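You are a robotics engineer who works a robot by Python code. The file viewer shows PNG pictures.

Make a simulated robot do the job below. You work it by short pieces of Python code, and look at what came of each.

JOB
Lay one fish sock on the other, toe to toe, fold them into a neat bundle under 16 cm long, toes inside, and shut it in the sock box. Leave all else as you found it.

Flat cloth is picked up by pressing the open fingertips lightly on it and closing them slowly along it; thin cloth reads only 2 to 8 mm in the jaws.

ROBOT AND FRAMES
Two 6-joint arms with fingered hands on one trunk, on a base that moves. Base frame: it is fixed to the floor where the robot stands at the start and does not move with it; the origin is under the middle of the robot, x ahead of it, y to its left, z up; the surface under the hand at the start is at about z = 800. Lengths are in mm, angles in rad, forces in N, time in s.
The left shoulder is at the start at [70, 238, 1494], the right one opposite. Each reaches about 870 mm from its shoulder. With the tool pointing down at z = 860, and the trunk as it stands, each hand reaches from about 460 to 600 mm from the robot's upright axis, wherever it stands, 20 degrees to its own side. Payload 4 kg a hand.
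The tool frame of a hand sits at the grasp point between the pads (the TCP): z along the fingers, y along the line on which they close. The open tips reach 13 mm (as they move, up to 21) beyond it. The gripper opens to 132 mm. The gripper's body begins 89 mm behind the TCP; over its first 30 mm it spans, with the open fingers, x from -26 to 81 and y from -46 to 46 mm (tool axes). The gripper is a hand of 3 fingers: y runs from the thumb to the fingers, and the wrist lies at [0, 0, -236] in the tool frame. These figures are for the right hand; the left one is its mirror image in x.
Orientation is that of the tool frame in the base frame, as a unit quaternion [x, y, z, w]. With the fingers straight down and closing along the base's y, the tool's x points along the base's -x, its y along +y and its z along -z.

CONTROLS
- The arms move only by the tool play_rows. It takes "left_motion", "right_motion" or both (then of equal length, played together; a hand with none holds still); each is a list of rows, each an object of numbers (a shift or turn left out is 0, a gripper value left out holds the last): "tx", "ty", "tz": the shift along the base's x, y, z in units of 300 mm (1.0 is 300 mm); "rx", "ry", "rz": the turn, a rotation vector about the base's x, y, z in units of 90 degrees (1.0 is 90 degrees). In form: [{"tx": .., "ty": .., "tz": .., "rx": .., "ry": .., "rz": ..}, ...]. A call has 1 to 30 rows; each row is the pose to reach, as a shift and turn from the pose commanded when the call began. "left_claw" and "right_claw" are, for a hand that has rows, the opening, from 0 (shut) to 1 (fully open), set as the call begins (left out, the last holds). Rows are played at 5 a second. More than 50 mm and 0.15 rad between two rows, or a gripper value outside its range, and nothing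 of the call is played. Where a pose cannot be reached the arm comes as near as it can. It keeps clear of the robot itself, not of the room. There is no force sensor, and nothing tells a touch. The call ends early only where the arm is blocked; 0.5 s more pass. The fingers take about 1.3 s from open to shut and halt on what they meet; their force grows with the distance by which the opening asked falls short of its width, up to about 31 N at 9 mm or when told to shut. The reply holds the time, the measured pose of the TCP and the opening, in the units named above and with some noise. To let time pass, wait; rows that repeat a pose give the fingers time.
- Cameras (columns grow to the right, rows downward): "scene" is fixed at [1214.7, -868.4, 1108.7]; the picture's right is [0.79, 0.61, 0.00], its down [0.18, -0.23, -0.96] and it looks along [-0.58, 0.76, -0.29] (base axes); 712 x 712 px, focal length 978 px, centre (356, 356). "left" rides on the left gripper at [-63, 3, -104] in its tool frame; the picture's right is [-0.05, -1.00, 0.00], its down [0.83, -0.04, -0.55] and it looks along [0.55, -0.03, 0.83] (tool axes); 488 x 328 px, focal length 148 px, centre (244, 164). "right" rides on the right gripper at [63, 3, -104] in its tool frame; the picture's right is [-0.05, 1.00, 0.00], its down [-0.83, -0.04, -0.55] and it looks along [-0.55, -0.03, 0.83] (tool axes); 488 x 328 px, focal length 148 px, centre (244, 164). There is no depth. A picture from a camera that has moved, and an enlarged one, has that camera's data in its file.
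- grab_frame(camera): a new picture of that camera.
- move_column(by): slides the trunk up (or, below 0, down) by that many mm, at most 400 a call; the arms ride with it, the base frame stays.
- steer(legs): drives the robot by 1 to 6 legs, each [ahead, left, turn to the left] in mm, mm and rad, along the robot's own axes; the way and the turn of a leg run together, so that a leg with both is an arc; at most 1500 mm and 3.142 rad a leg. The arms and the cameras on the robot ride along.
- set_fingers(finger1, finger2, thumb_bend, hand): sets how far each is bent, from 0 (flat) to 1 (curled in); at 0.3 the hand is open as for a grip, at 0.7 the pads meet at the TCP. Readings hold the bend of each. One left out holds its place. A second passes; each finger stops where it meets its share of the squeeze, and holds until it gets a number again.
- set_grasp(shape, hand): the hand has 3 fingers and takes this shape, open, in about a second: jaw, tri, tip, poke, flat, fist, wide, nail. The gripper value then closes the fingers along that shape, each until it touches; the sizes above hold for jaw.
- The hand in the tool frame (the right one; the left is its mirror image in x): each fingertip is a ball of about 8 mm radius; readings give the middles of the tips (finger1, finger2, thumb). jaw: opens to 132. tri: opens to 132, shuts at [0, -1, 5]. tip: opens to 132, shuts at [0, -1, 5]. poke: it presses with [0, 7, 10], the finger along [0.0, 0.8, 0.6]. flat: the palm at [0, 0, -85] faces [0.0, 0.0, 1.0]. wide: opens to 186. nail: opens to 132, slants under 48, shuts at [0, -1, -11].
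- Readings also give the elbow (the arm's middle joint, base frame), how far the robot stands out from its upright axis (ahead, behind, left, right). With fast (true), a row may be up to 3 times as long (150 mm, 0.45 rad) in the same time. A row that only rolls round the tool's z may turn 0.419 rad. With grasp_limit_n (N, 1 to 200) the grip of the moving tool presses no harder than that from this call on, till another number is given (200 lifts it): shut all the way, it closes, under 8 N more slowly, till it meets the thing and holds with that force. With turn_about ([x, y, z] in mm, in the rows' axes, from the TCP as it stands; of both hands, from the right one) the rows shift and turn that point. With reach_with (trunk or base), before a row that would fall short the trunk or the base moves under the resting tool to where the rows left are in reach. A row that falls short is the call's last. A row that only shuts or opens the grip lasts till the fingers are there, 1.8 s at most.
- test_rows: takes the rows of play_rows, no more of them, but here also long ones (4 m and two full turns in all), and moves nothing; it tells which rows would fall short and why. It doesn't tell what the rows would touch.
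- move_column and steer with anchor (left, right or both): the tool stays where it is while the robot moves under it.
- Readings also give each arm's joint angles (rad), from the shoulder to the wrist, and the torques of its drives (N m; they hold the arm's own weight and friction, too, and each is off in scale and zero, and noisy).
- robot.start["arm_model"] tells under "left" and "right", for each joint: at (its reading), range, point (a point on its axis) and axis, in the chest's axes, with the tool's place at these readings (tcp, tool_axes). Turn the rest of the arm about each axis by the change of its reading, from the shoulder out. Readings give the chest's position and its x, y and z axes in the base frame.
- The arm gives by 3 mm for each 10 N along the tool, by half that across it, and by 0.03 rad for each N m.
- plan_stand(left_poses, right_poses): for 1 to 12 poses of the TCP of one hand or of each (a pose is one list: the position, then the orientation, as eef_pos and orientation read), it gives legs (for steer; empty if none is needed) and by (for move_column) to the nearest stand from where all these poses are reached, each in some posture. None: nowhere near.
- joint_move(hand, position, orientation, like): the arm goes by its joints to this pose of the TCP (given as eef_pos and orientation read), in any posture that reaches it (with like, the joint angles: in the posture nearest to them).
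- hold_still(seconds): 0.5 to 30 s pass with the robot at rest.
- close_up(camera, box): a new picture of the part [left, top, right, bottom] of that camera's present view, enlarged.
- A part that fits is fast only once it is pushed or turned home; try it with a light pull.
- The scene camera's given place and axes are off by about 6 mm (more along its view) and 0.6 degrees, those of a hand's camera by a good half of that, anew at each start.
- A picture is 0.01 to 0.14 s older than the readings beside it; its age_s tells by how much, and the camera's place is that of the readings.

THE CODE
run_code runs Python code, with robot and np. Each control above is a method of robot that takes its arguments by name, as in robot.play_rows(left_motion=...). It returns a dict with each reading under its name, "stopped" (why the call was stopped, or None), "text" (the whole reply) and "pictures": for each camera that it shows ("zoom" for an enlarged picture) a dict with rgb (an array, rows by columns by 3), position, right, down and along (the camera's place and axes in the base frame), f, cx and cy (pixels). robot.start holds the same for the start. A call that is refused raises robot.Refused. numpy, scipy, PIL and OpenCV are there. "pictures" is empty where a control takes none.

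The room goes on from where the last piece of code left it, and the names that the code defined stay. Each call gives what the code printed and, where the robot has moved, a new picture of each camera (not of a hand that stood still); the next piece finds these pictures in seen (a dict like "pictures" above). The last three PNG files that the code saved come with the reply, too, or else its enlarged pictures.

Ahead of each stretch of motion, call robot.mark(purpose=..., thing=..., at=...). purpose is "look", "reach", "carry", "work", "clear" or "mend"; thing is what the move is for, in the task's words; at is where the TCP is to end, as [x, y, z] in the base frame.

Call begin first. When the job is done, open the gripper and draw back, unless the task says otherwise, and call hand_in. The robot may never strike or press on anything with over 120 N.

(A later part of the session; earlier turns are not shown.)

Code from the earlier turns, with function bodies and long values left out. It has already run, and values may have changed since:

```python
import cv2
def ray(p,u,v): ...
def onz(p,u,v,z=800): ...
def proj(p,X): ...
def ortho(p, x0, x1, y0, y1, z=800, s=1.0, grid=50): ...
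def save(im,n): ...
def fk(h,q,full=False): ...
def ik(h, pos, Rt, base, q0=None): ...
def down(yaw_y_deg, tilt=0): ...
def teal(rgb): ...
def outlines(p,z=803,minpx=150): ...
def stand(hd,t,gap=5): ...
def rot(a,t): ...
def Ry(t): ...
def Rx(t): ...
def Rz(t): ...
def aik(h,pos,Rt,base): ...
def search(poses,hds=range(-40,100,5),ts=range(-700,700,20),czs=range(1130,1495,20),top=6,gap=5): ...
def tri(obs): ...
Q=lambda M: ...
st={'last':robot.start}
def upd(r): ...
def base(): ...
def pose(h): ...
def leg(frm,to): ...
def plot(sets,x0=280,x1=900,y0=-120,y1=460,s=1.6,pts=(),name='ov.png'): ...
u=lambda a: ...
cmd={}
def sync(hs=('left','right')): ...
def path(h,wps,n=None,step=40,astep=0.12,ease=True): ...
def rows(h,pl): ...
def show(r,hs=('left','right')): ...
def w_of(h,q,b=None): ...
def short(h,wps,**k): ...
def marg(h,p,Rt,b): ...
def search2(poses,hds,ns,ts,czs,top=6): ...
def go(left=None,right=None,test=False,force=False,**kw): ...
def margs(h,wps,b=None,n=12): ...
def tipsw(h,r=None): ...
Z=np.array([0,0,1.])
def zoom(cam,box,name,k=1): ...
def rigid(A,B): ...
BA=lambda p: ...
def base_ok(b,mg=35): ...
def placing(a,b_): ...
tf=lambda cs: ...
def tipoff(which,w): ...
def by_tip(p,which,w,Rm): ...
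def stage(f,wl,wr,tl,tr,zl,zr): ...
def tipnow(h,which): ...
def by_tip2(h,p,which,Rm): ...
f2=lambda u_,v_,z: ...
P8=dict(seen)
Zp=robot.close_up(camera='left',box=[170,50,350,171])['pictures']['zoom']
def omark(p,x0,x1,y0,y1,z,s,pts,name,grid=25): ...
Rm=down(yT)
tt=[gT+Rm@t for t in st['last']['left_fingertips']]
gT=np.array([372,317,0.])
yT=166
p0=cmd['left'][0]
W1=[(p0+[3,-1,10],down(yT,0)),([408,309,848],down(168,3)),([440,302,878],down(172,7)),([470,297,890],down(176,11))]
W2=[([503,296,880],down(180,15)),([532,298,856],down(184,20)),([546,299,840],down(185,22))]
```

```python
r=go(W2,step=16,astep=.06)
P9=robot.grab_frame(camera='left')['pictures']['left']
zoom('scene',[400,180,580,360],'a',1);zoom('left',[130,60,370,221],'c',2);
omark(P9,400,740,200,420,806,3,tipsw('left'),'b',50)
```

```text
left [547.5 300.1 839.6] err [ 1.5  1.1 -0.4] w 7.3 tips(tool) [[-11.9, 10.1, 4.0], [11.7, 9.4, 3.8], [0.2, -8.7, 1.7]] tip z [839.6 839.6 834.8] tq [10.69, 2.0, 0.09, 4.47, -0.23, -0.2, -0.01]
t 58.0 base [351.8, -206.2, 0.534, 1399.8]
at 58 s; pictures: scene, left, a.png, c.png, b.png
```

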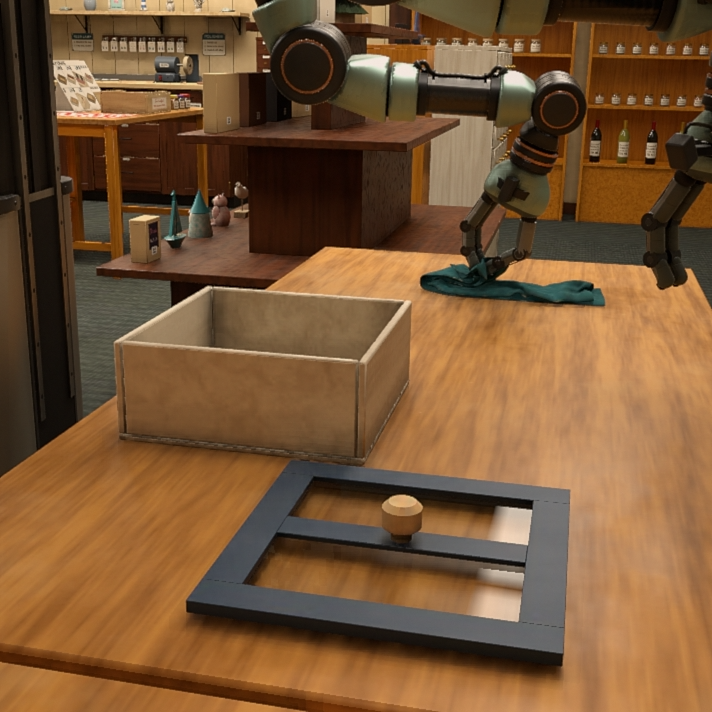

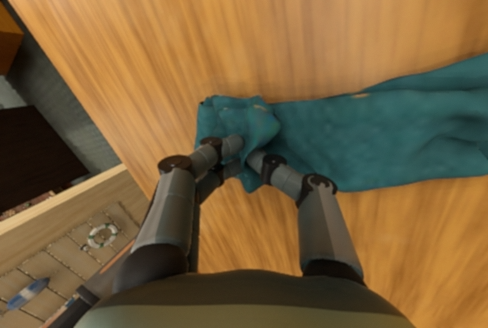

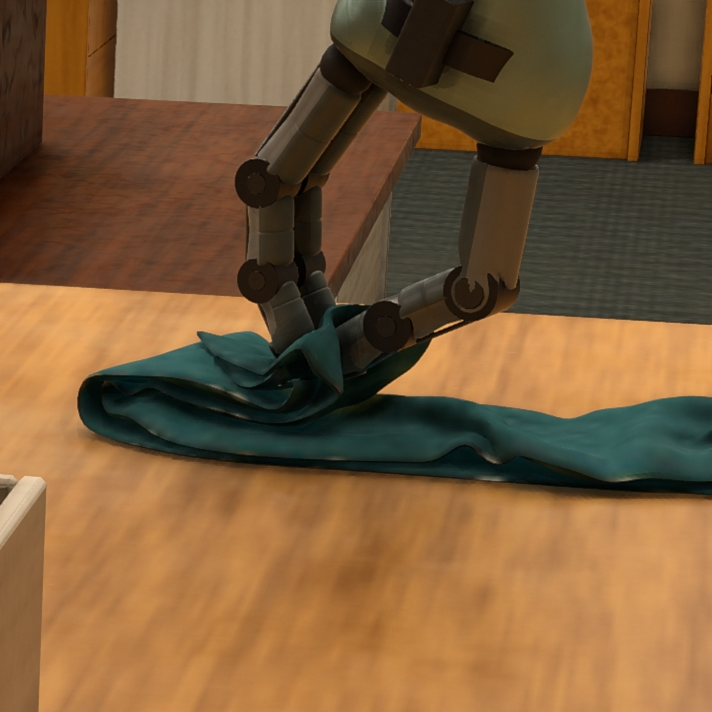

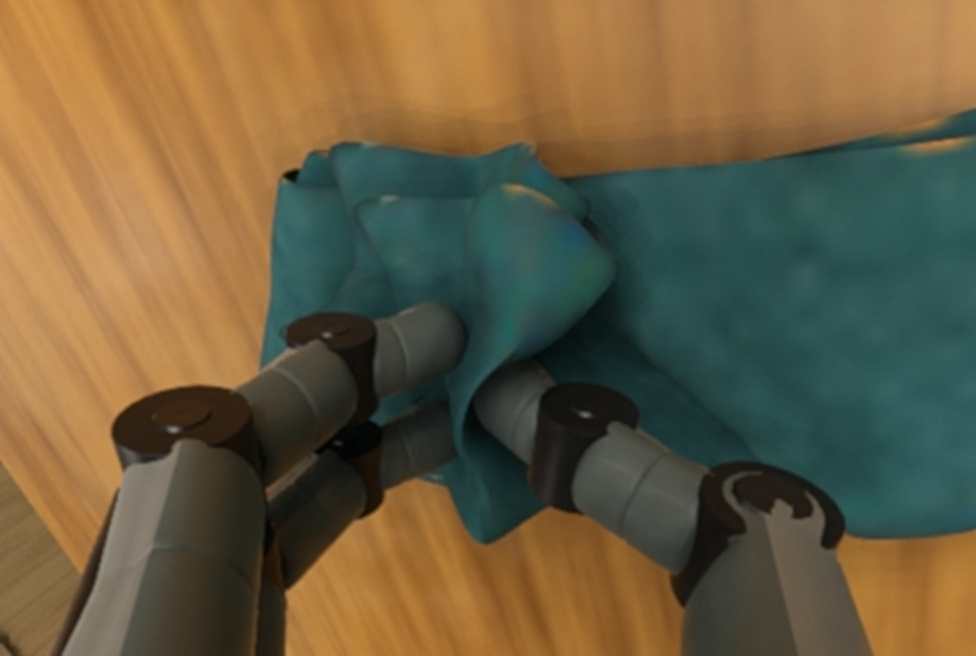

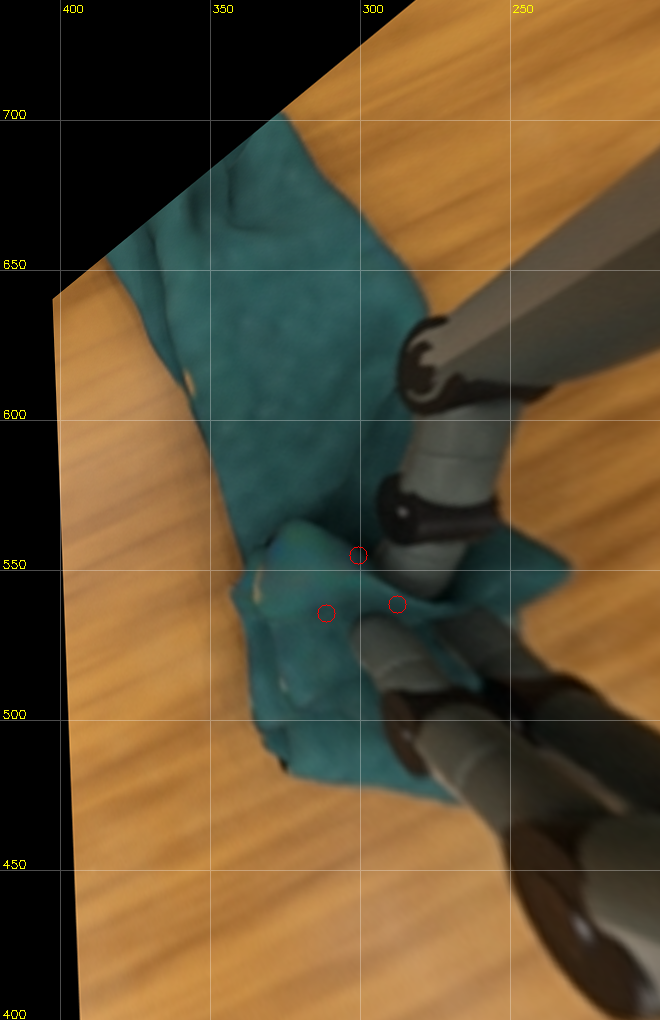

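```python
r=go([([546,296,835],down(185,20))],n=2,ease=False,quiet=True)
robot.mark(purpose='clear',thing='toes of both fish socks',at=[556,297,880])
r=go([([548,296,837],down(185,18))],n=2,ease=False,left_claw=36/132,quiet=True)
robot.mark(purpose='reach',thing='cuffs of both fish socks',at=[670,337,817])
W=[([553,297,872],down(187,12)),([600,312,885],down(195,5)),([660,335,868],down(202,0))]
print(margs('left',W))
r=go(W,step=25,astep=.08)
P10=robot.grab_frame(camera='left')['pictures']['left']
zoom('scene',[400,180,630,360],'a',1);zoom('left',[90,50,370,238],'c',2);
omark(P10,420,760,200,420,806,3,tipsw('left'),'b',25)
```

```text
[np.float64(0.17), np.float64(0.16), np.float64(0.14), np.float64(0.15), np.float64(0.17), np.float64(0.19), np.float64(0.16), np.float64(0.14), np.float64(0.12), np.float64(0.1), np.float64(0.08), np.float64(0.07)]
left [660.8 335.  868.5] err [0.8 0.  0.5] w 37.5 tips(tool) [[-11.7, 26.5, 5.4], [11.7, 25.8, 5.2], [-0.9, -26.6, 4.3]] tip z [863.2 863.4 864.1] tq [11.83, 1.82, 0.22, 4.95, 0.0, 0.05, -0.02]
t 62.0 base [351.8, -206.2, 0.534, 1400.4]
at 62 s; pictures: scene, left, a.png, c.png, b.png
```

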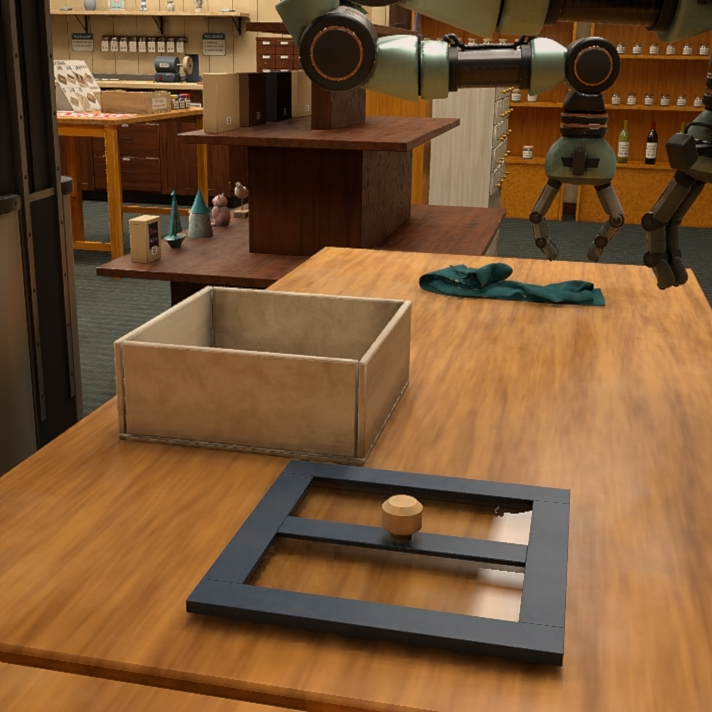

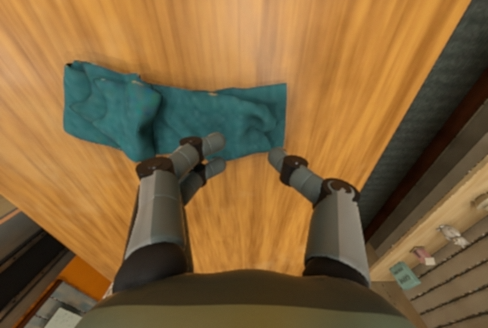

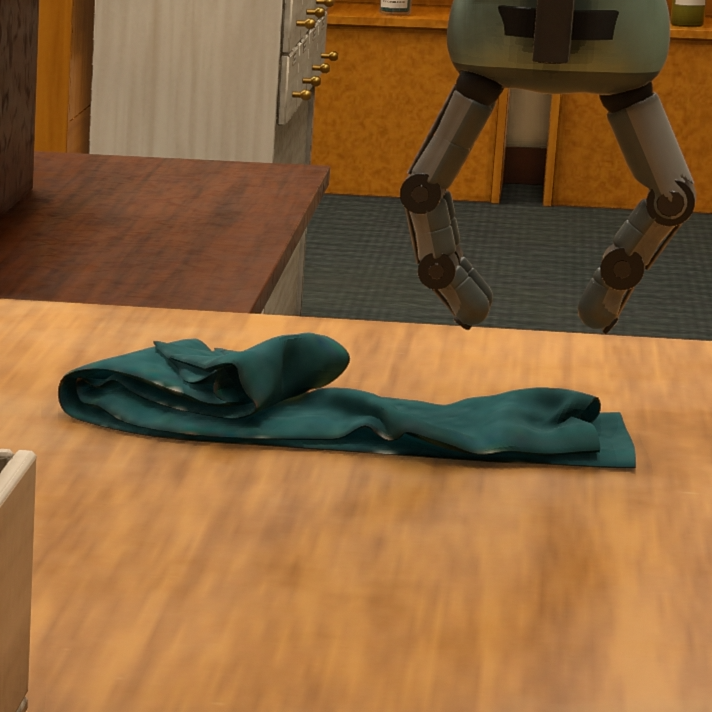

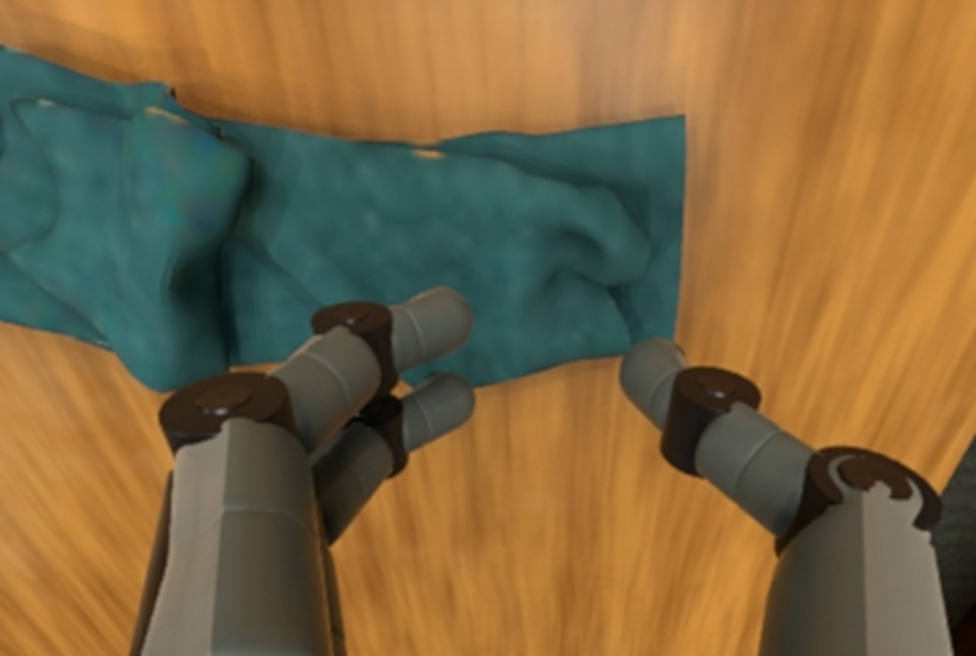

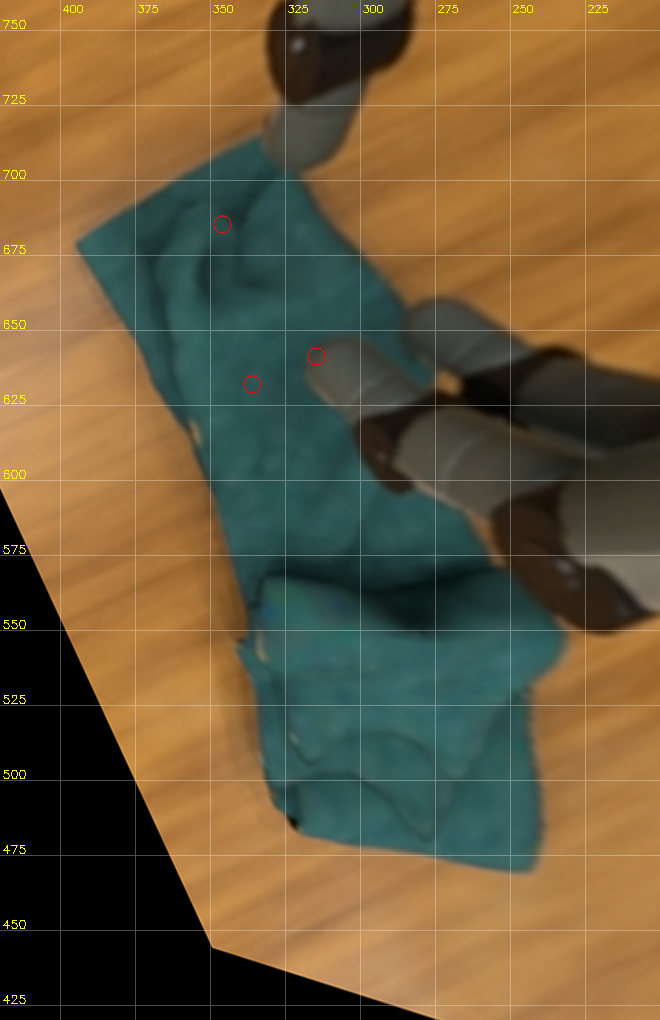

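```python
yC=203
Rm=down(yC,5)
th0=np.array([697,356,807.])
pC=by_tip2('left',th0,'t',Rm)[0]
print(pC,[pC+Rm@t for t in st['last']['left_fingertips']],margs('left',[(pC,Rm)],n=4))
robot.mark(purpose='reach',thing='cuffs of both fish socks',at=pC.round().tolist())
r=go([(pC+Z*16,Rm),(pC,Rm)],step=11,astep=.05)
zoom('scene',[510,230,630,350],'a',1);zoom('left',[150,80,350,214],'c',2);
```

```text
[673.3 345.  813.6] [array([644. , 345.2, 810.5]), array([653.8, 324. , 810.7]), array([697., 356., 807.])] [np.float64(0.07), np.float64(0.08), np.float64(0.08), np.float64(0.03)]
left [677.  346.8 817.4] err [3.7 1.8 3.8] w 37.8 tips(tool) [[-11.7, 26.5, 5.4], [11.7, 25.8, 5.2], [0.5, -26.1, 1.9]] tip z [814.2 814.2 813.4] tq [10.19, 0.91, 0.16, 2.62, 0.06, -0.14, 0.01]
t 63.7 base [351.8, -206.2, 0.534, 1399.8]
at 64 s; pictures: scene, left, a.png, c.png
```

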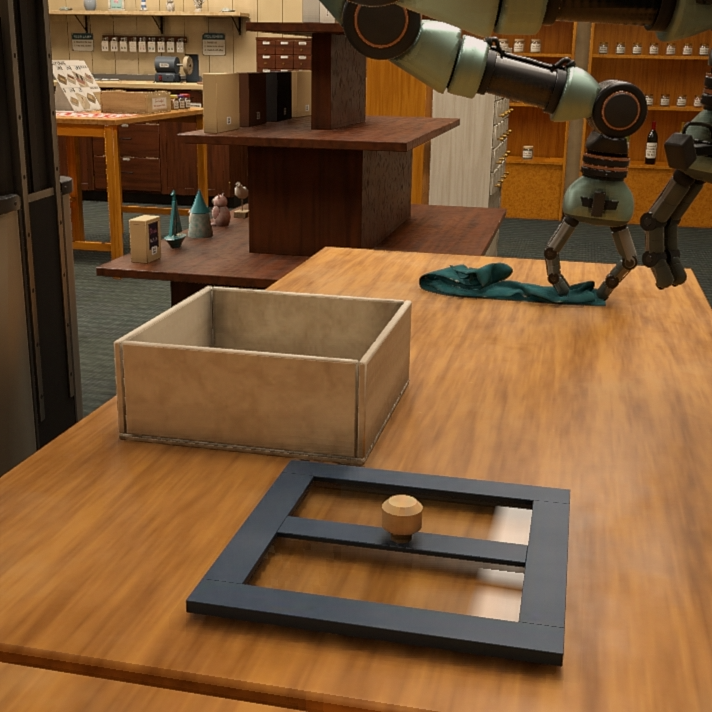

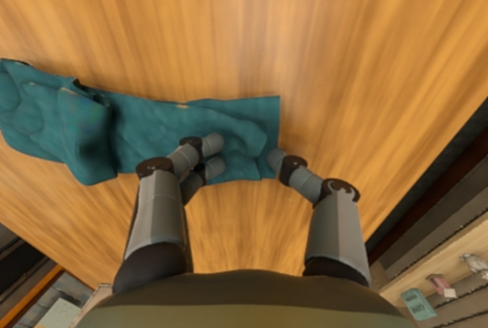

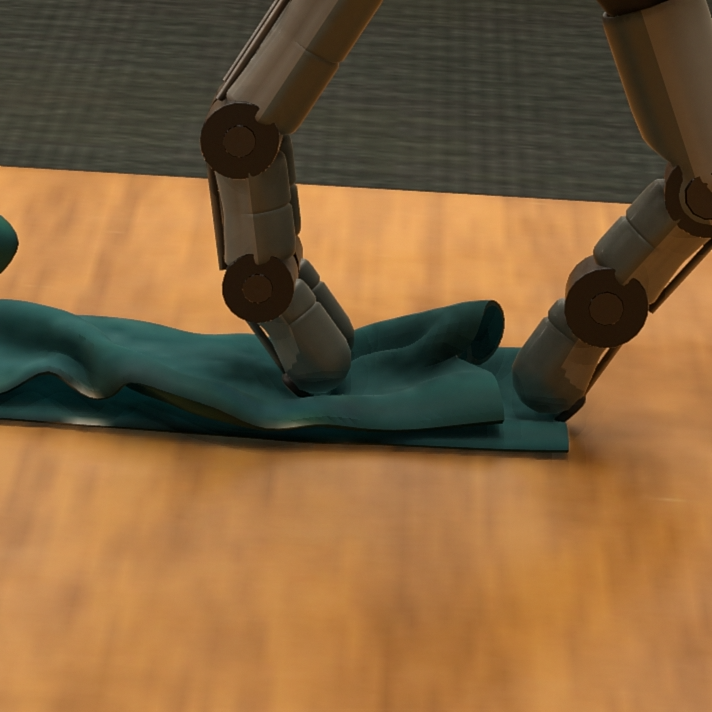

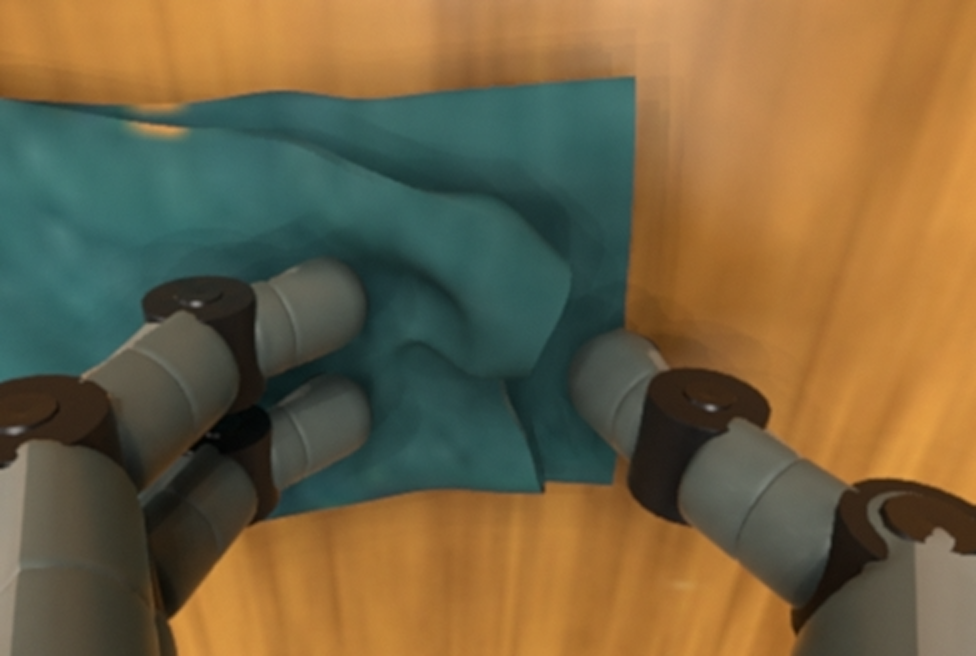

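```python
r=go([(pC+u(yC)*9-Z*1.5,down(yC,7))],n=4,ease=False,left_claw=18/132,grasp_limit_n=6)
zoom('scene',[510,230,630,350],'a',1);zoom('left',[150,80,350,214],'c',2);
```

```text
left [669.5 343.6 815.5] err [4.5 2.2 3.4] w 20.1 tips(tool) [[-11.9, 14.9, 4.0], [11.7, 15.2, 4.1], [-0.8, -13.6, 1.2]] tip z [813.2 813.2 812.7] tq [11.19, 1.13, 0.23, 2.49, -0.28, -0.18, 0.01]
t 65.0 base [351.8, -206.2, 0.534, 1399.9]
at 65 s; pictures: scene, left, a.png, c.png
```

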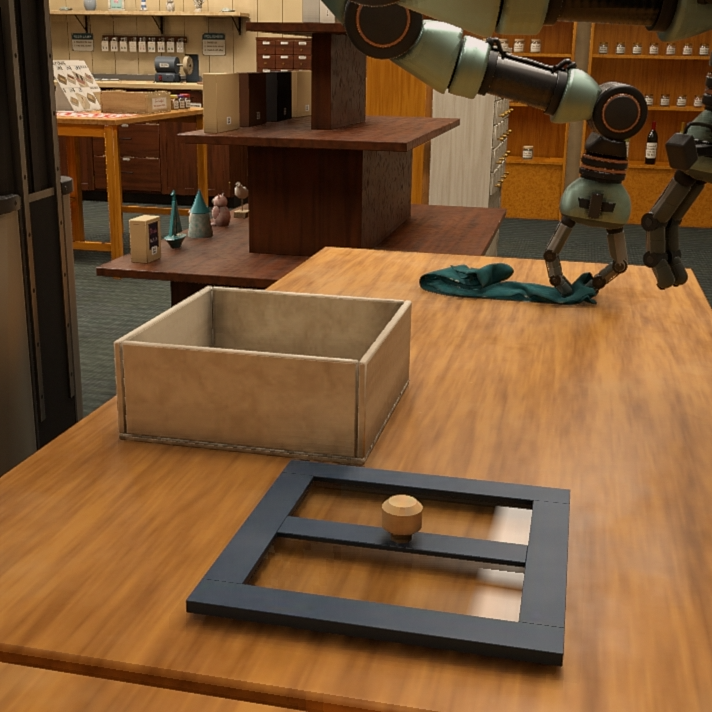

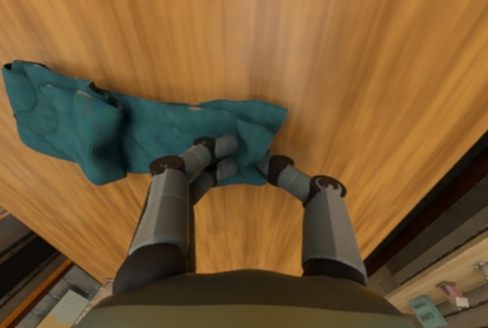

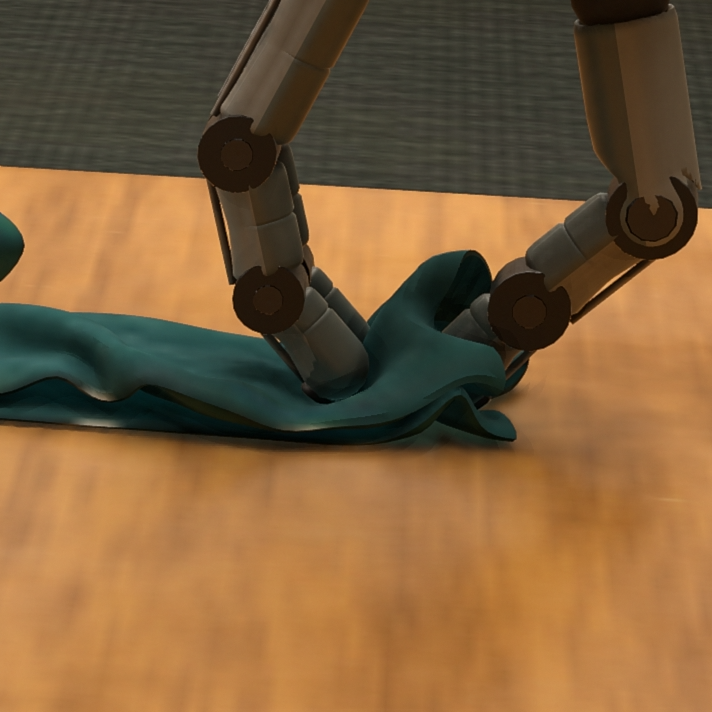

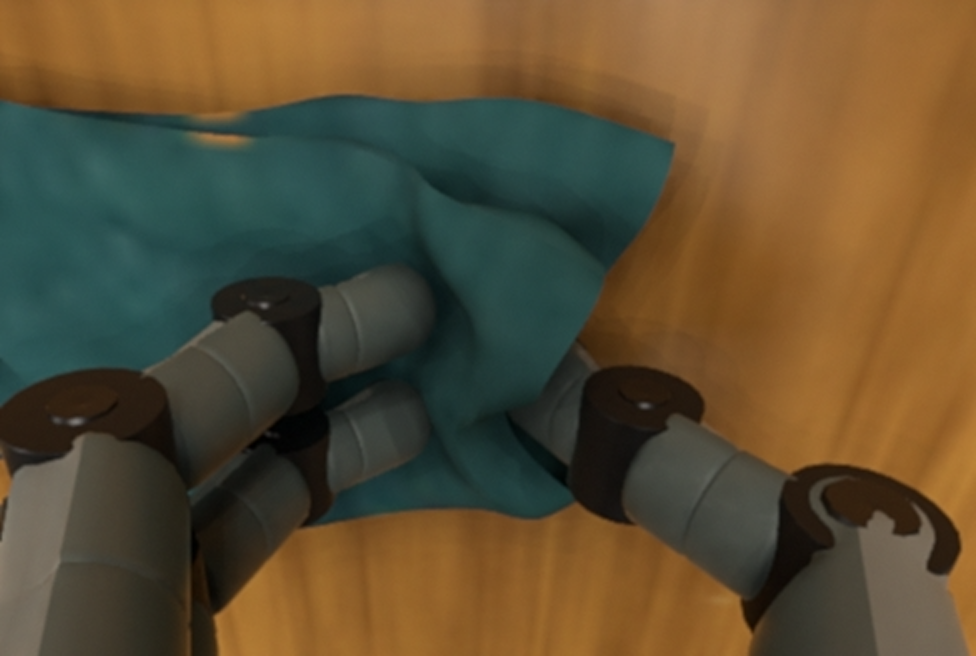

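```python
r=go([(pC+u(yC)*15-Z*1.0,down(yC,7))],n=4,ease=False,left_claw=0,grasp_limit_n=7)
p0=cmd['left'][0]
robot.mark(purpose='work',thing='both fish socks, fold the cuffs over the toes',at=[500,296,850])
W1=[(p0+[-2,-1,12],down(yC,6)),([645,332,850],down(201,2)),([620,320,880],down(198,-4))]
print(margs('left',W1))
r=go(W1,step=16,astep=.06,left_claw=0,grasp_limit_n=15)
zoom('scene',[410,160,610,360],'a',1);zoom('left',[110,60,350,221],'c',2);
```

```text
left [662.2 340.8 815.5] err [2.7 1.7 2.9] w 11.1 tips(tool) [[-12.2, 9.5, 3.0], [11.6, 8.7, 4.2], [-0.1, -9.7, 1.6]] tip z [813.7 812.4 812.8] tq [10.83, 1.69, 0.2, 2.77, -0.07, -0.34, 0.0]
t 66.3 base [351.8, -206.1, 0.534, 1400.0]
[np.float64(0.07), np.float64(0.08), np.float64(0.08), np.float64(0.08), np.float64(0.09), np.float64(0.09), np.float64(0.09), np.float64(0.1), np.float64(0.1), np.float64(0.1), np.float64(0.1), np.float64(0.1)]
left [621.8 321.4 878.9] err [ 1.8  1.4 -1.1] w 5.6 tips(tool) [[-11.8, 7.5, 3.9], [11.6, 6.8, 4.9], [-0.4, -8.6, 2.8]] tip z [874.6 873.5 876.7] tq [10.51, 2.4, 0.12, 4.57, 0.08, 0.03, 0.01]
t 68.1 base [351.8, -206.2, 0.534, 1399.9]
at 68 s; pictures: scene, left, a.png, c.png
```

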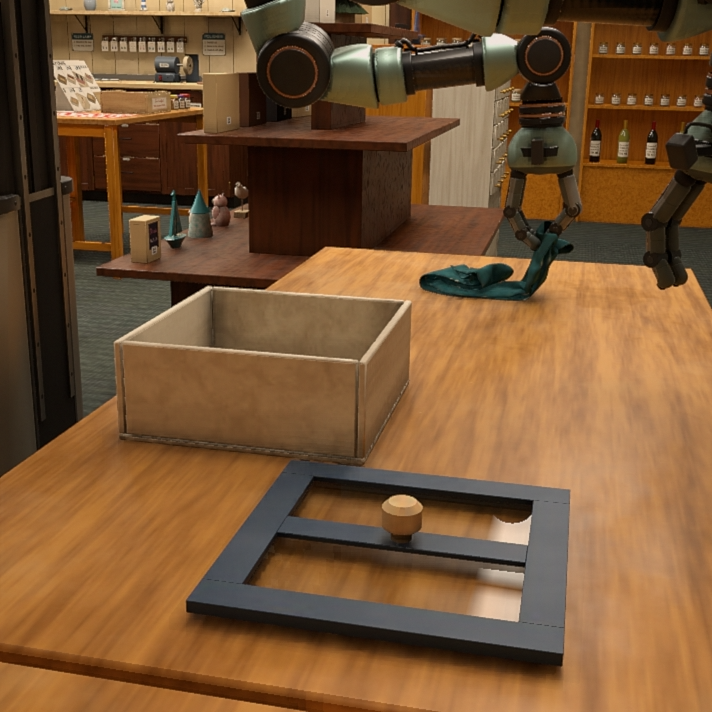

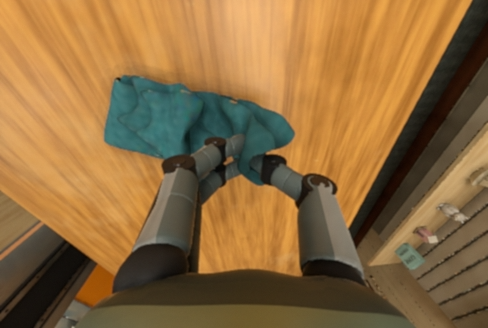

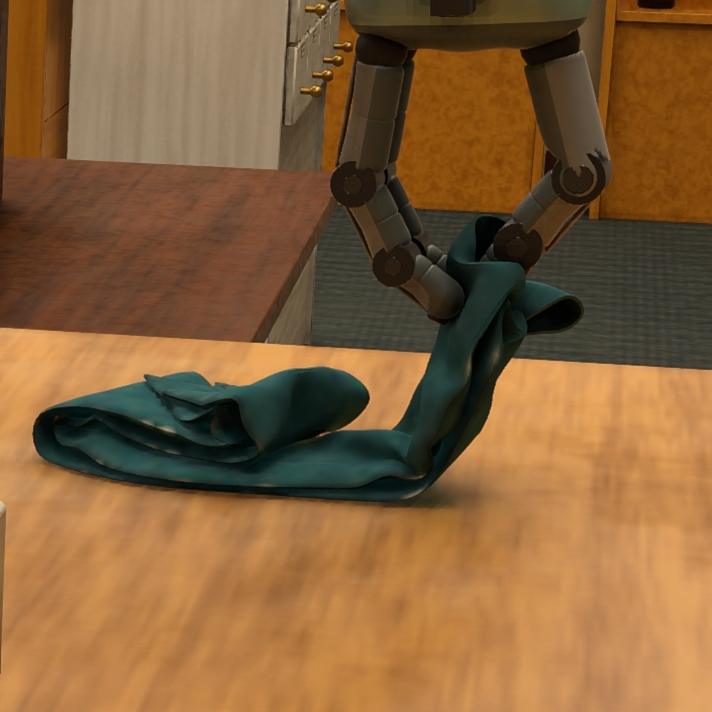

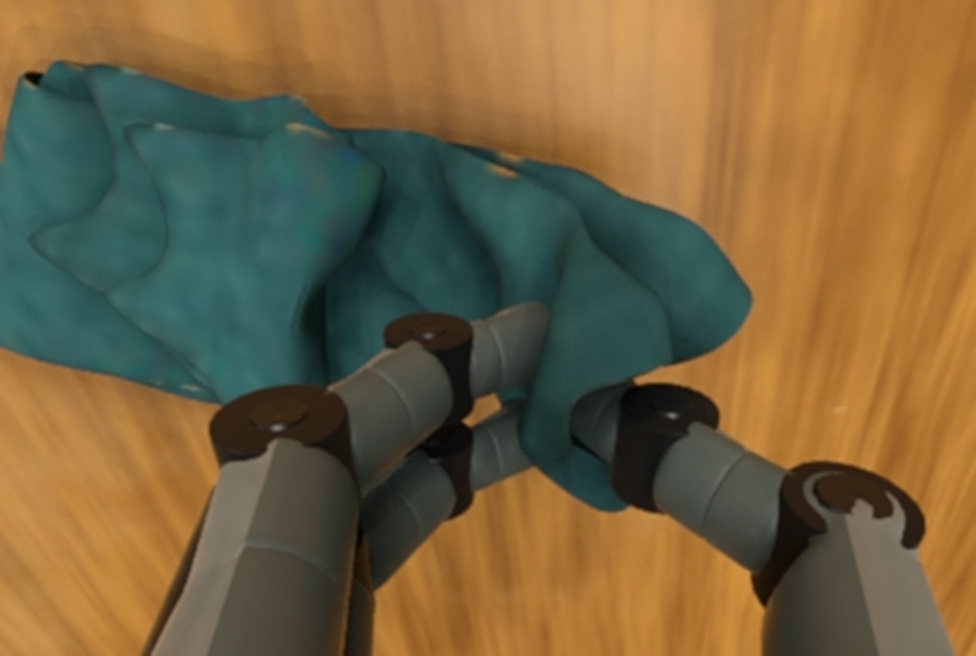

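```python
W2=[([592,310,899],down(194,-6)),([560,302,895],down(190,-6)),([535,297,874],down(187,-2)),([517,294,849],down(186,4))]
print(margs('left',W2))
r=go(W2,step=16,astep=.06)
P11=robot.grab_frame(camera='left')['pictures']['left']
zoom('scene',[400,190,560,350],'a',1);zoom('left',[140,60,380,221],'c',2);
```

```text
[np.float64(0.1), np.float64(0.11), np.float64(0.11), np.float64(0.12), np.float64(0.13), np.float64(0.15), np.float64(0.17), np.float64(0.2), np.float64(0.22), np.float64(0.24), np.float64(0.26), np.float64(0.27)]
left [516.5 293.5 847.6] err [-0.5 -0.5 -1.4] w 5.4 tips(tool) [[-11.8, 7.5, 3.9], [11.6, 6.8, 4.9], [-0.2, -8.0, 1.8]] tip z [844.2 843.2 845.2] tq [6.94, 3.13, 0.17, 4.17, -0.14, -0.19, -0.02]
t 70.7 base [351.8, -206.2, 0.534, 1399.7]
at 71 s; pictures: scene, left, a.png, c.png
```

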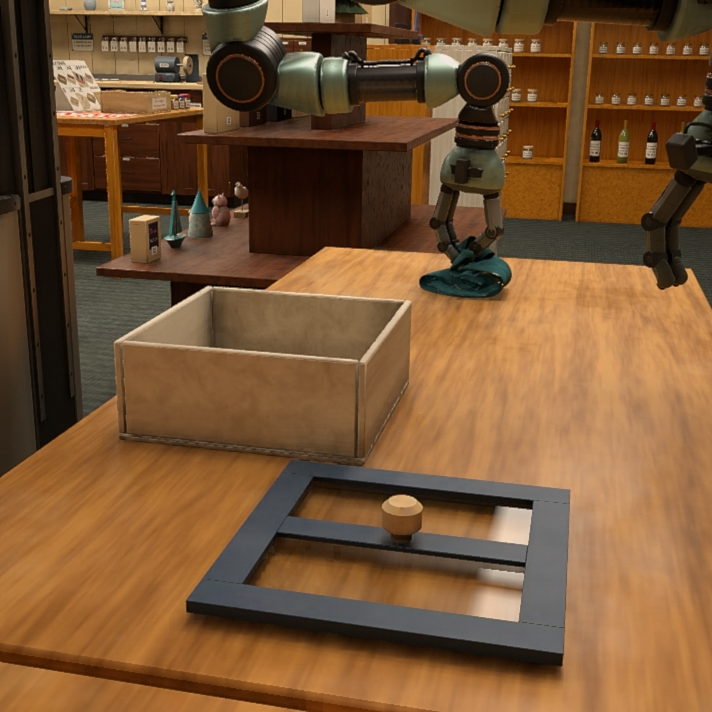

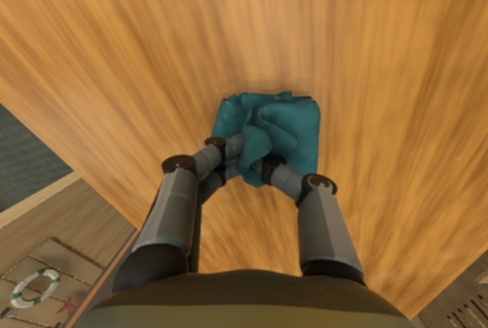

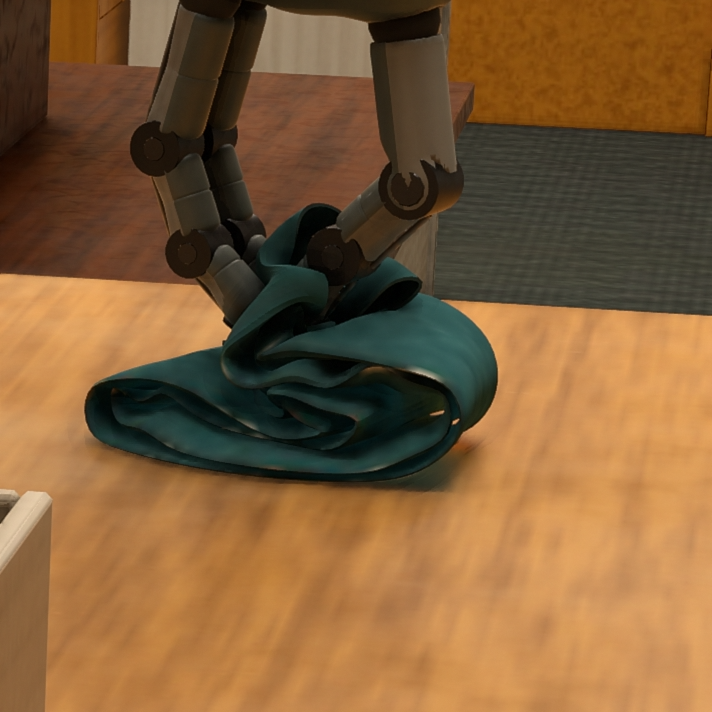

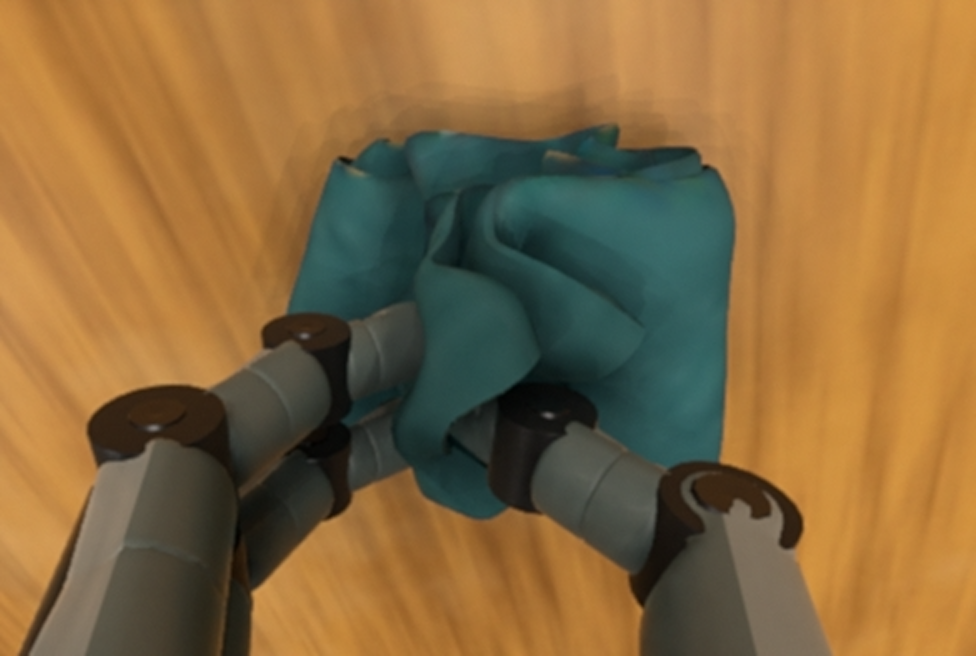

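```python
r=go([([509,293,846],down(186,6)),([503,293,841],down(186,8))],n=4,ease=False)
zoom('scene',[400,190,560,350],'a',1);zoom('left',[140,60,380,221],'c',2);
```

```text
left [503.1 293.1 841. ] err [0.1 0.1 0. ] w 5.5 tips(tool) [[-11.8, 7.5, 3.9], [11.6, 6.8, 4.9], [-0.2, -8.0, 1.8]] tip z [838.2 837.1 838.1] tq [6.91, 3.31, 0.13, 4.32, -0.28, -0.28, -0.02]
t 71.9 base [351.8, -206.2, 0.534, 1399.7]
at 72 s; pictures: scene, left, a.png, c.png
```

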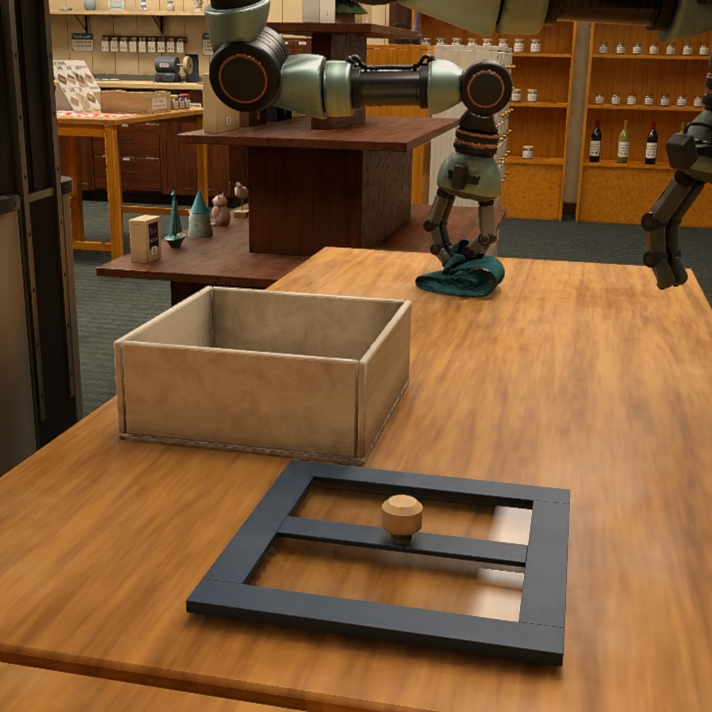

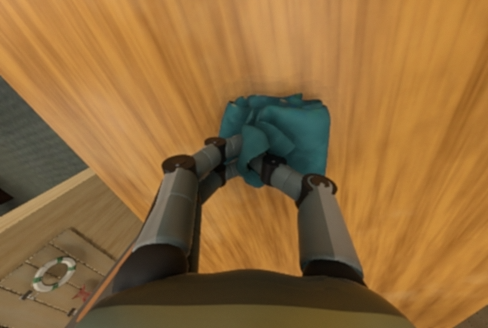

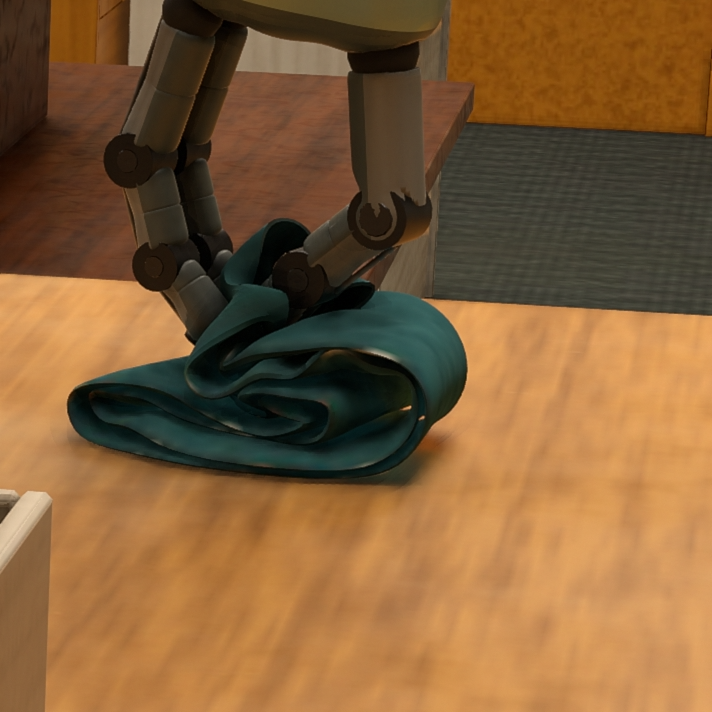

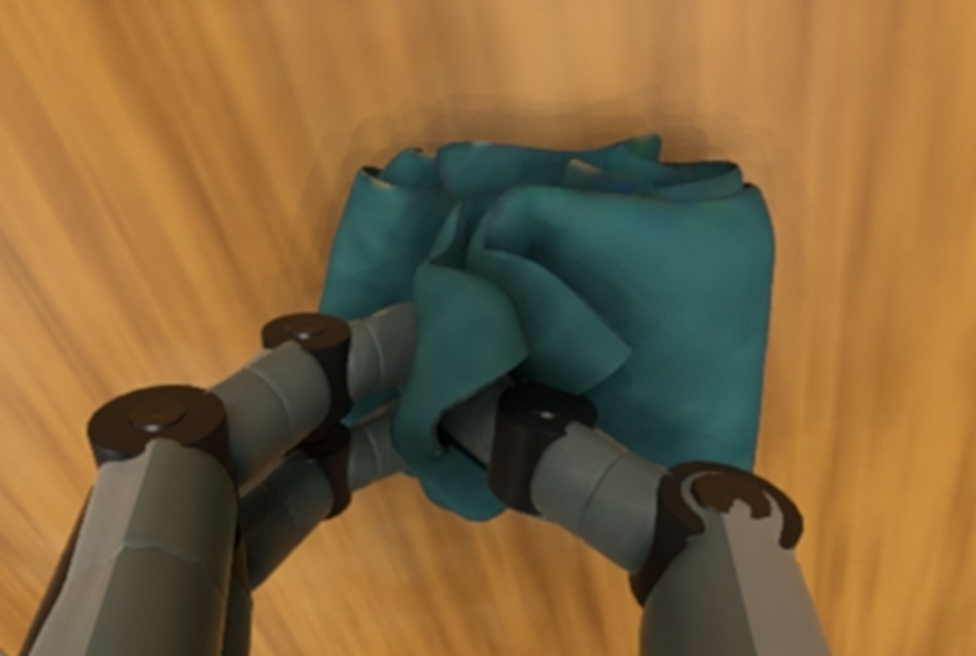

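```python
print(st['last']['left_bend'])
r=upd(robot.set_fingers(finger1=0.48,finger2=0.48,hand='left')); show(r,['left']); print(r['left_bend'])
zoom('scene',[400,190,560,350],'a',1);zoom('left',[140,60,380,221],'c',2);
```

```text
[0.71, 0.71, 0.69]
left [503.1 293.1 841. ] err [0.1 0.1 0. ] w 17.0 tips(tool) [[-12.1, 32.7, 6.1], [12.6, 33.1, 6.0], [0.8, 3.1, -3.1]] tip z [839.5 839.7 844.5] tq [6.92, 3.54, 0.15, 4.52, -0.08, -0.11, 0.02]
t 73.3 base [351.8, -206.2, 0.534, 1399.7]
[0.55, 0.55, 0.77]
at 74 s; pictures: scene, left, a.png, c.png
```

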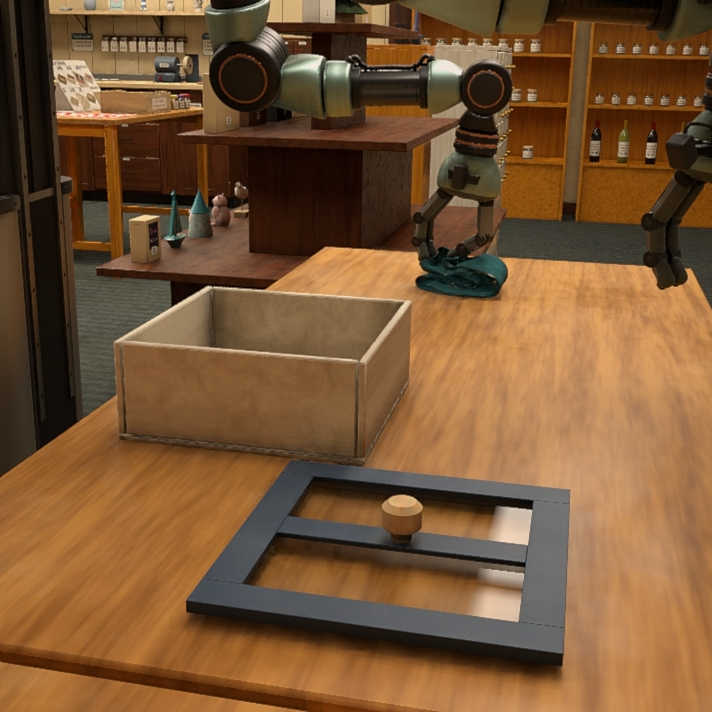

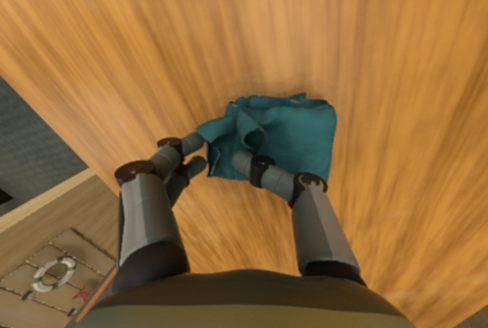

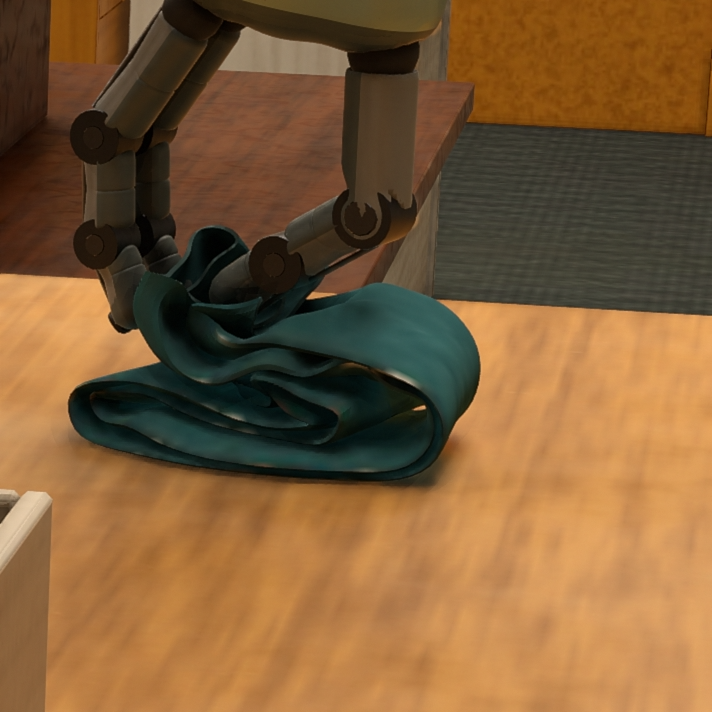

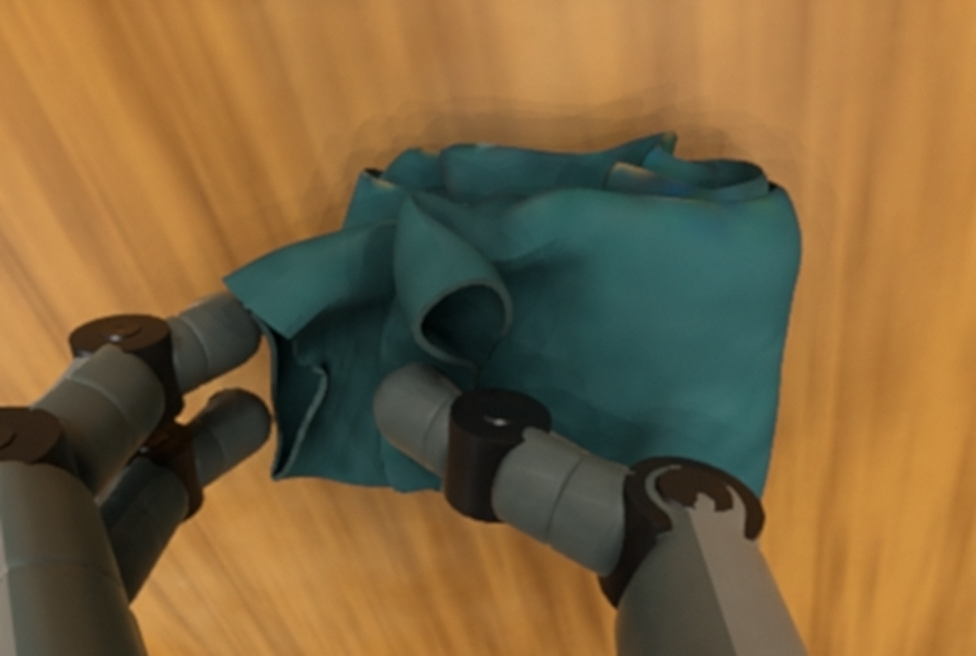

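```python
robot.mark(purpose='work',thing='cuffs of the fish socks, brush flat over the toes',at=[466,302,836])
r=go([([494,301,839],down(184,10)),([480,304,835],down(182,12)),([464,303,832],down(182,14))],n=6,ease=False)
zoom('scene',[390,190,550,350],'a',1);zoom('left',[160,60,400,221],'c',2);
```

```text
left [465.3 304.5 833. ] err [1.3 1.5 1. ] w 28.0 tips(tool) [[-11.4, 44.3, 5.4], [11.9, 42.5, 5.3], [0.8, 3.1, -3.1]] tip z [838.4 837.9 836.7] tq [6.47, 4.03, 0.13, 4.56, -0.28, -0.12, 0.06]
t 75.6 base [351.8, -206.2, 0.534, 1399.7]
at 76 s; pictures: scene, left, a.png, c.png
```

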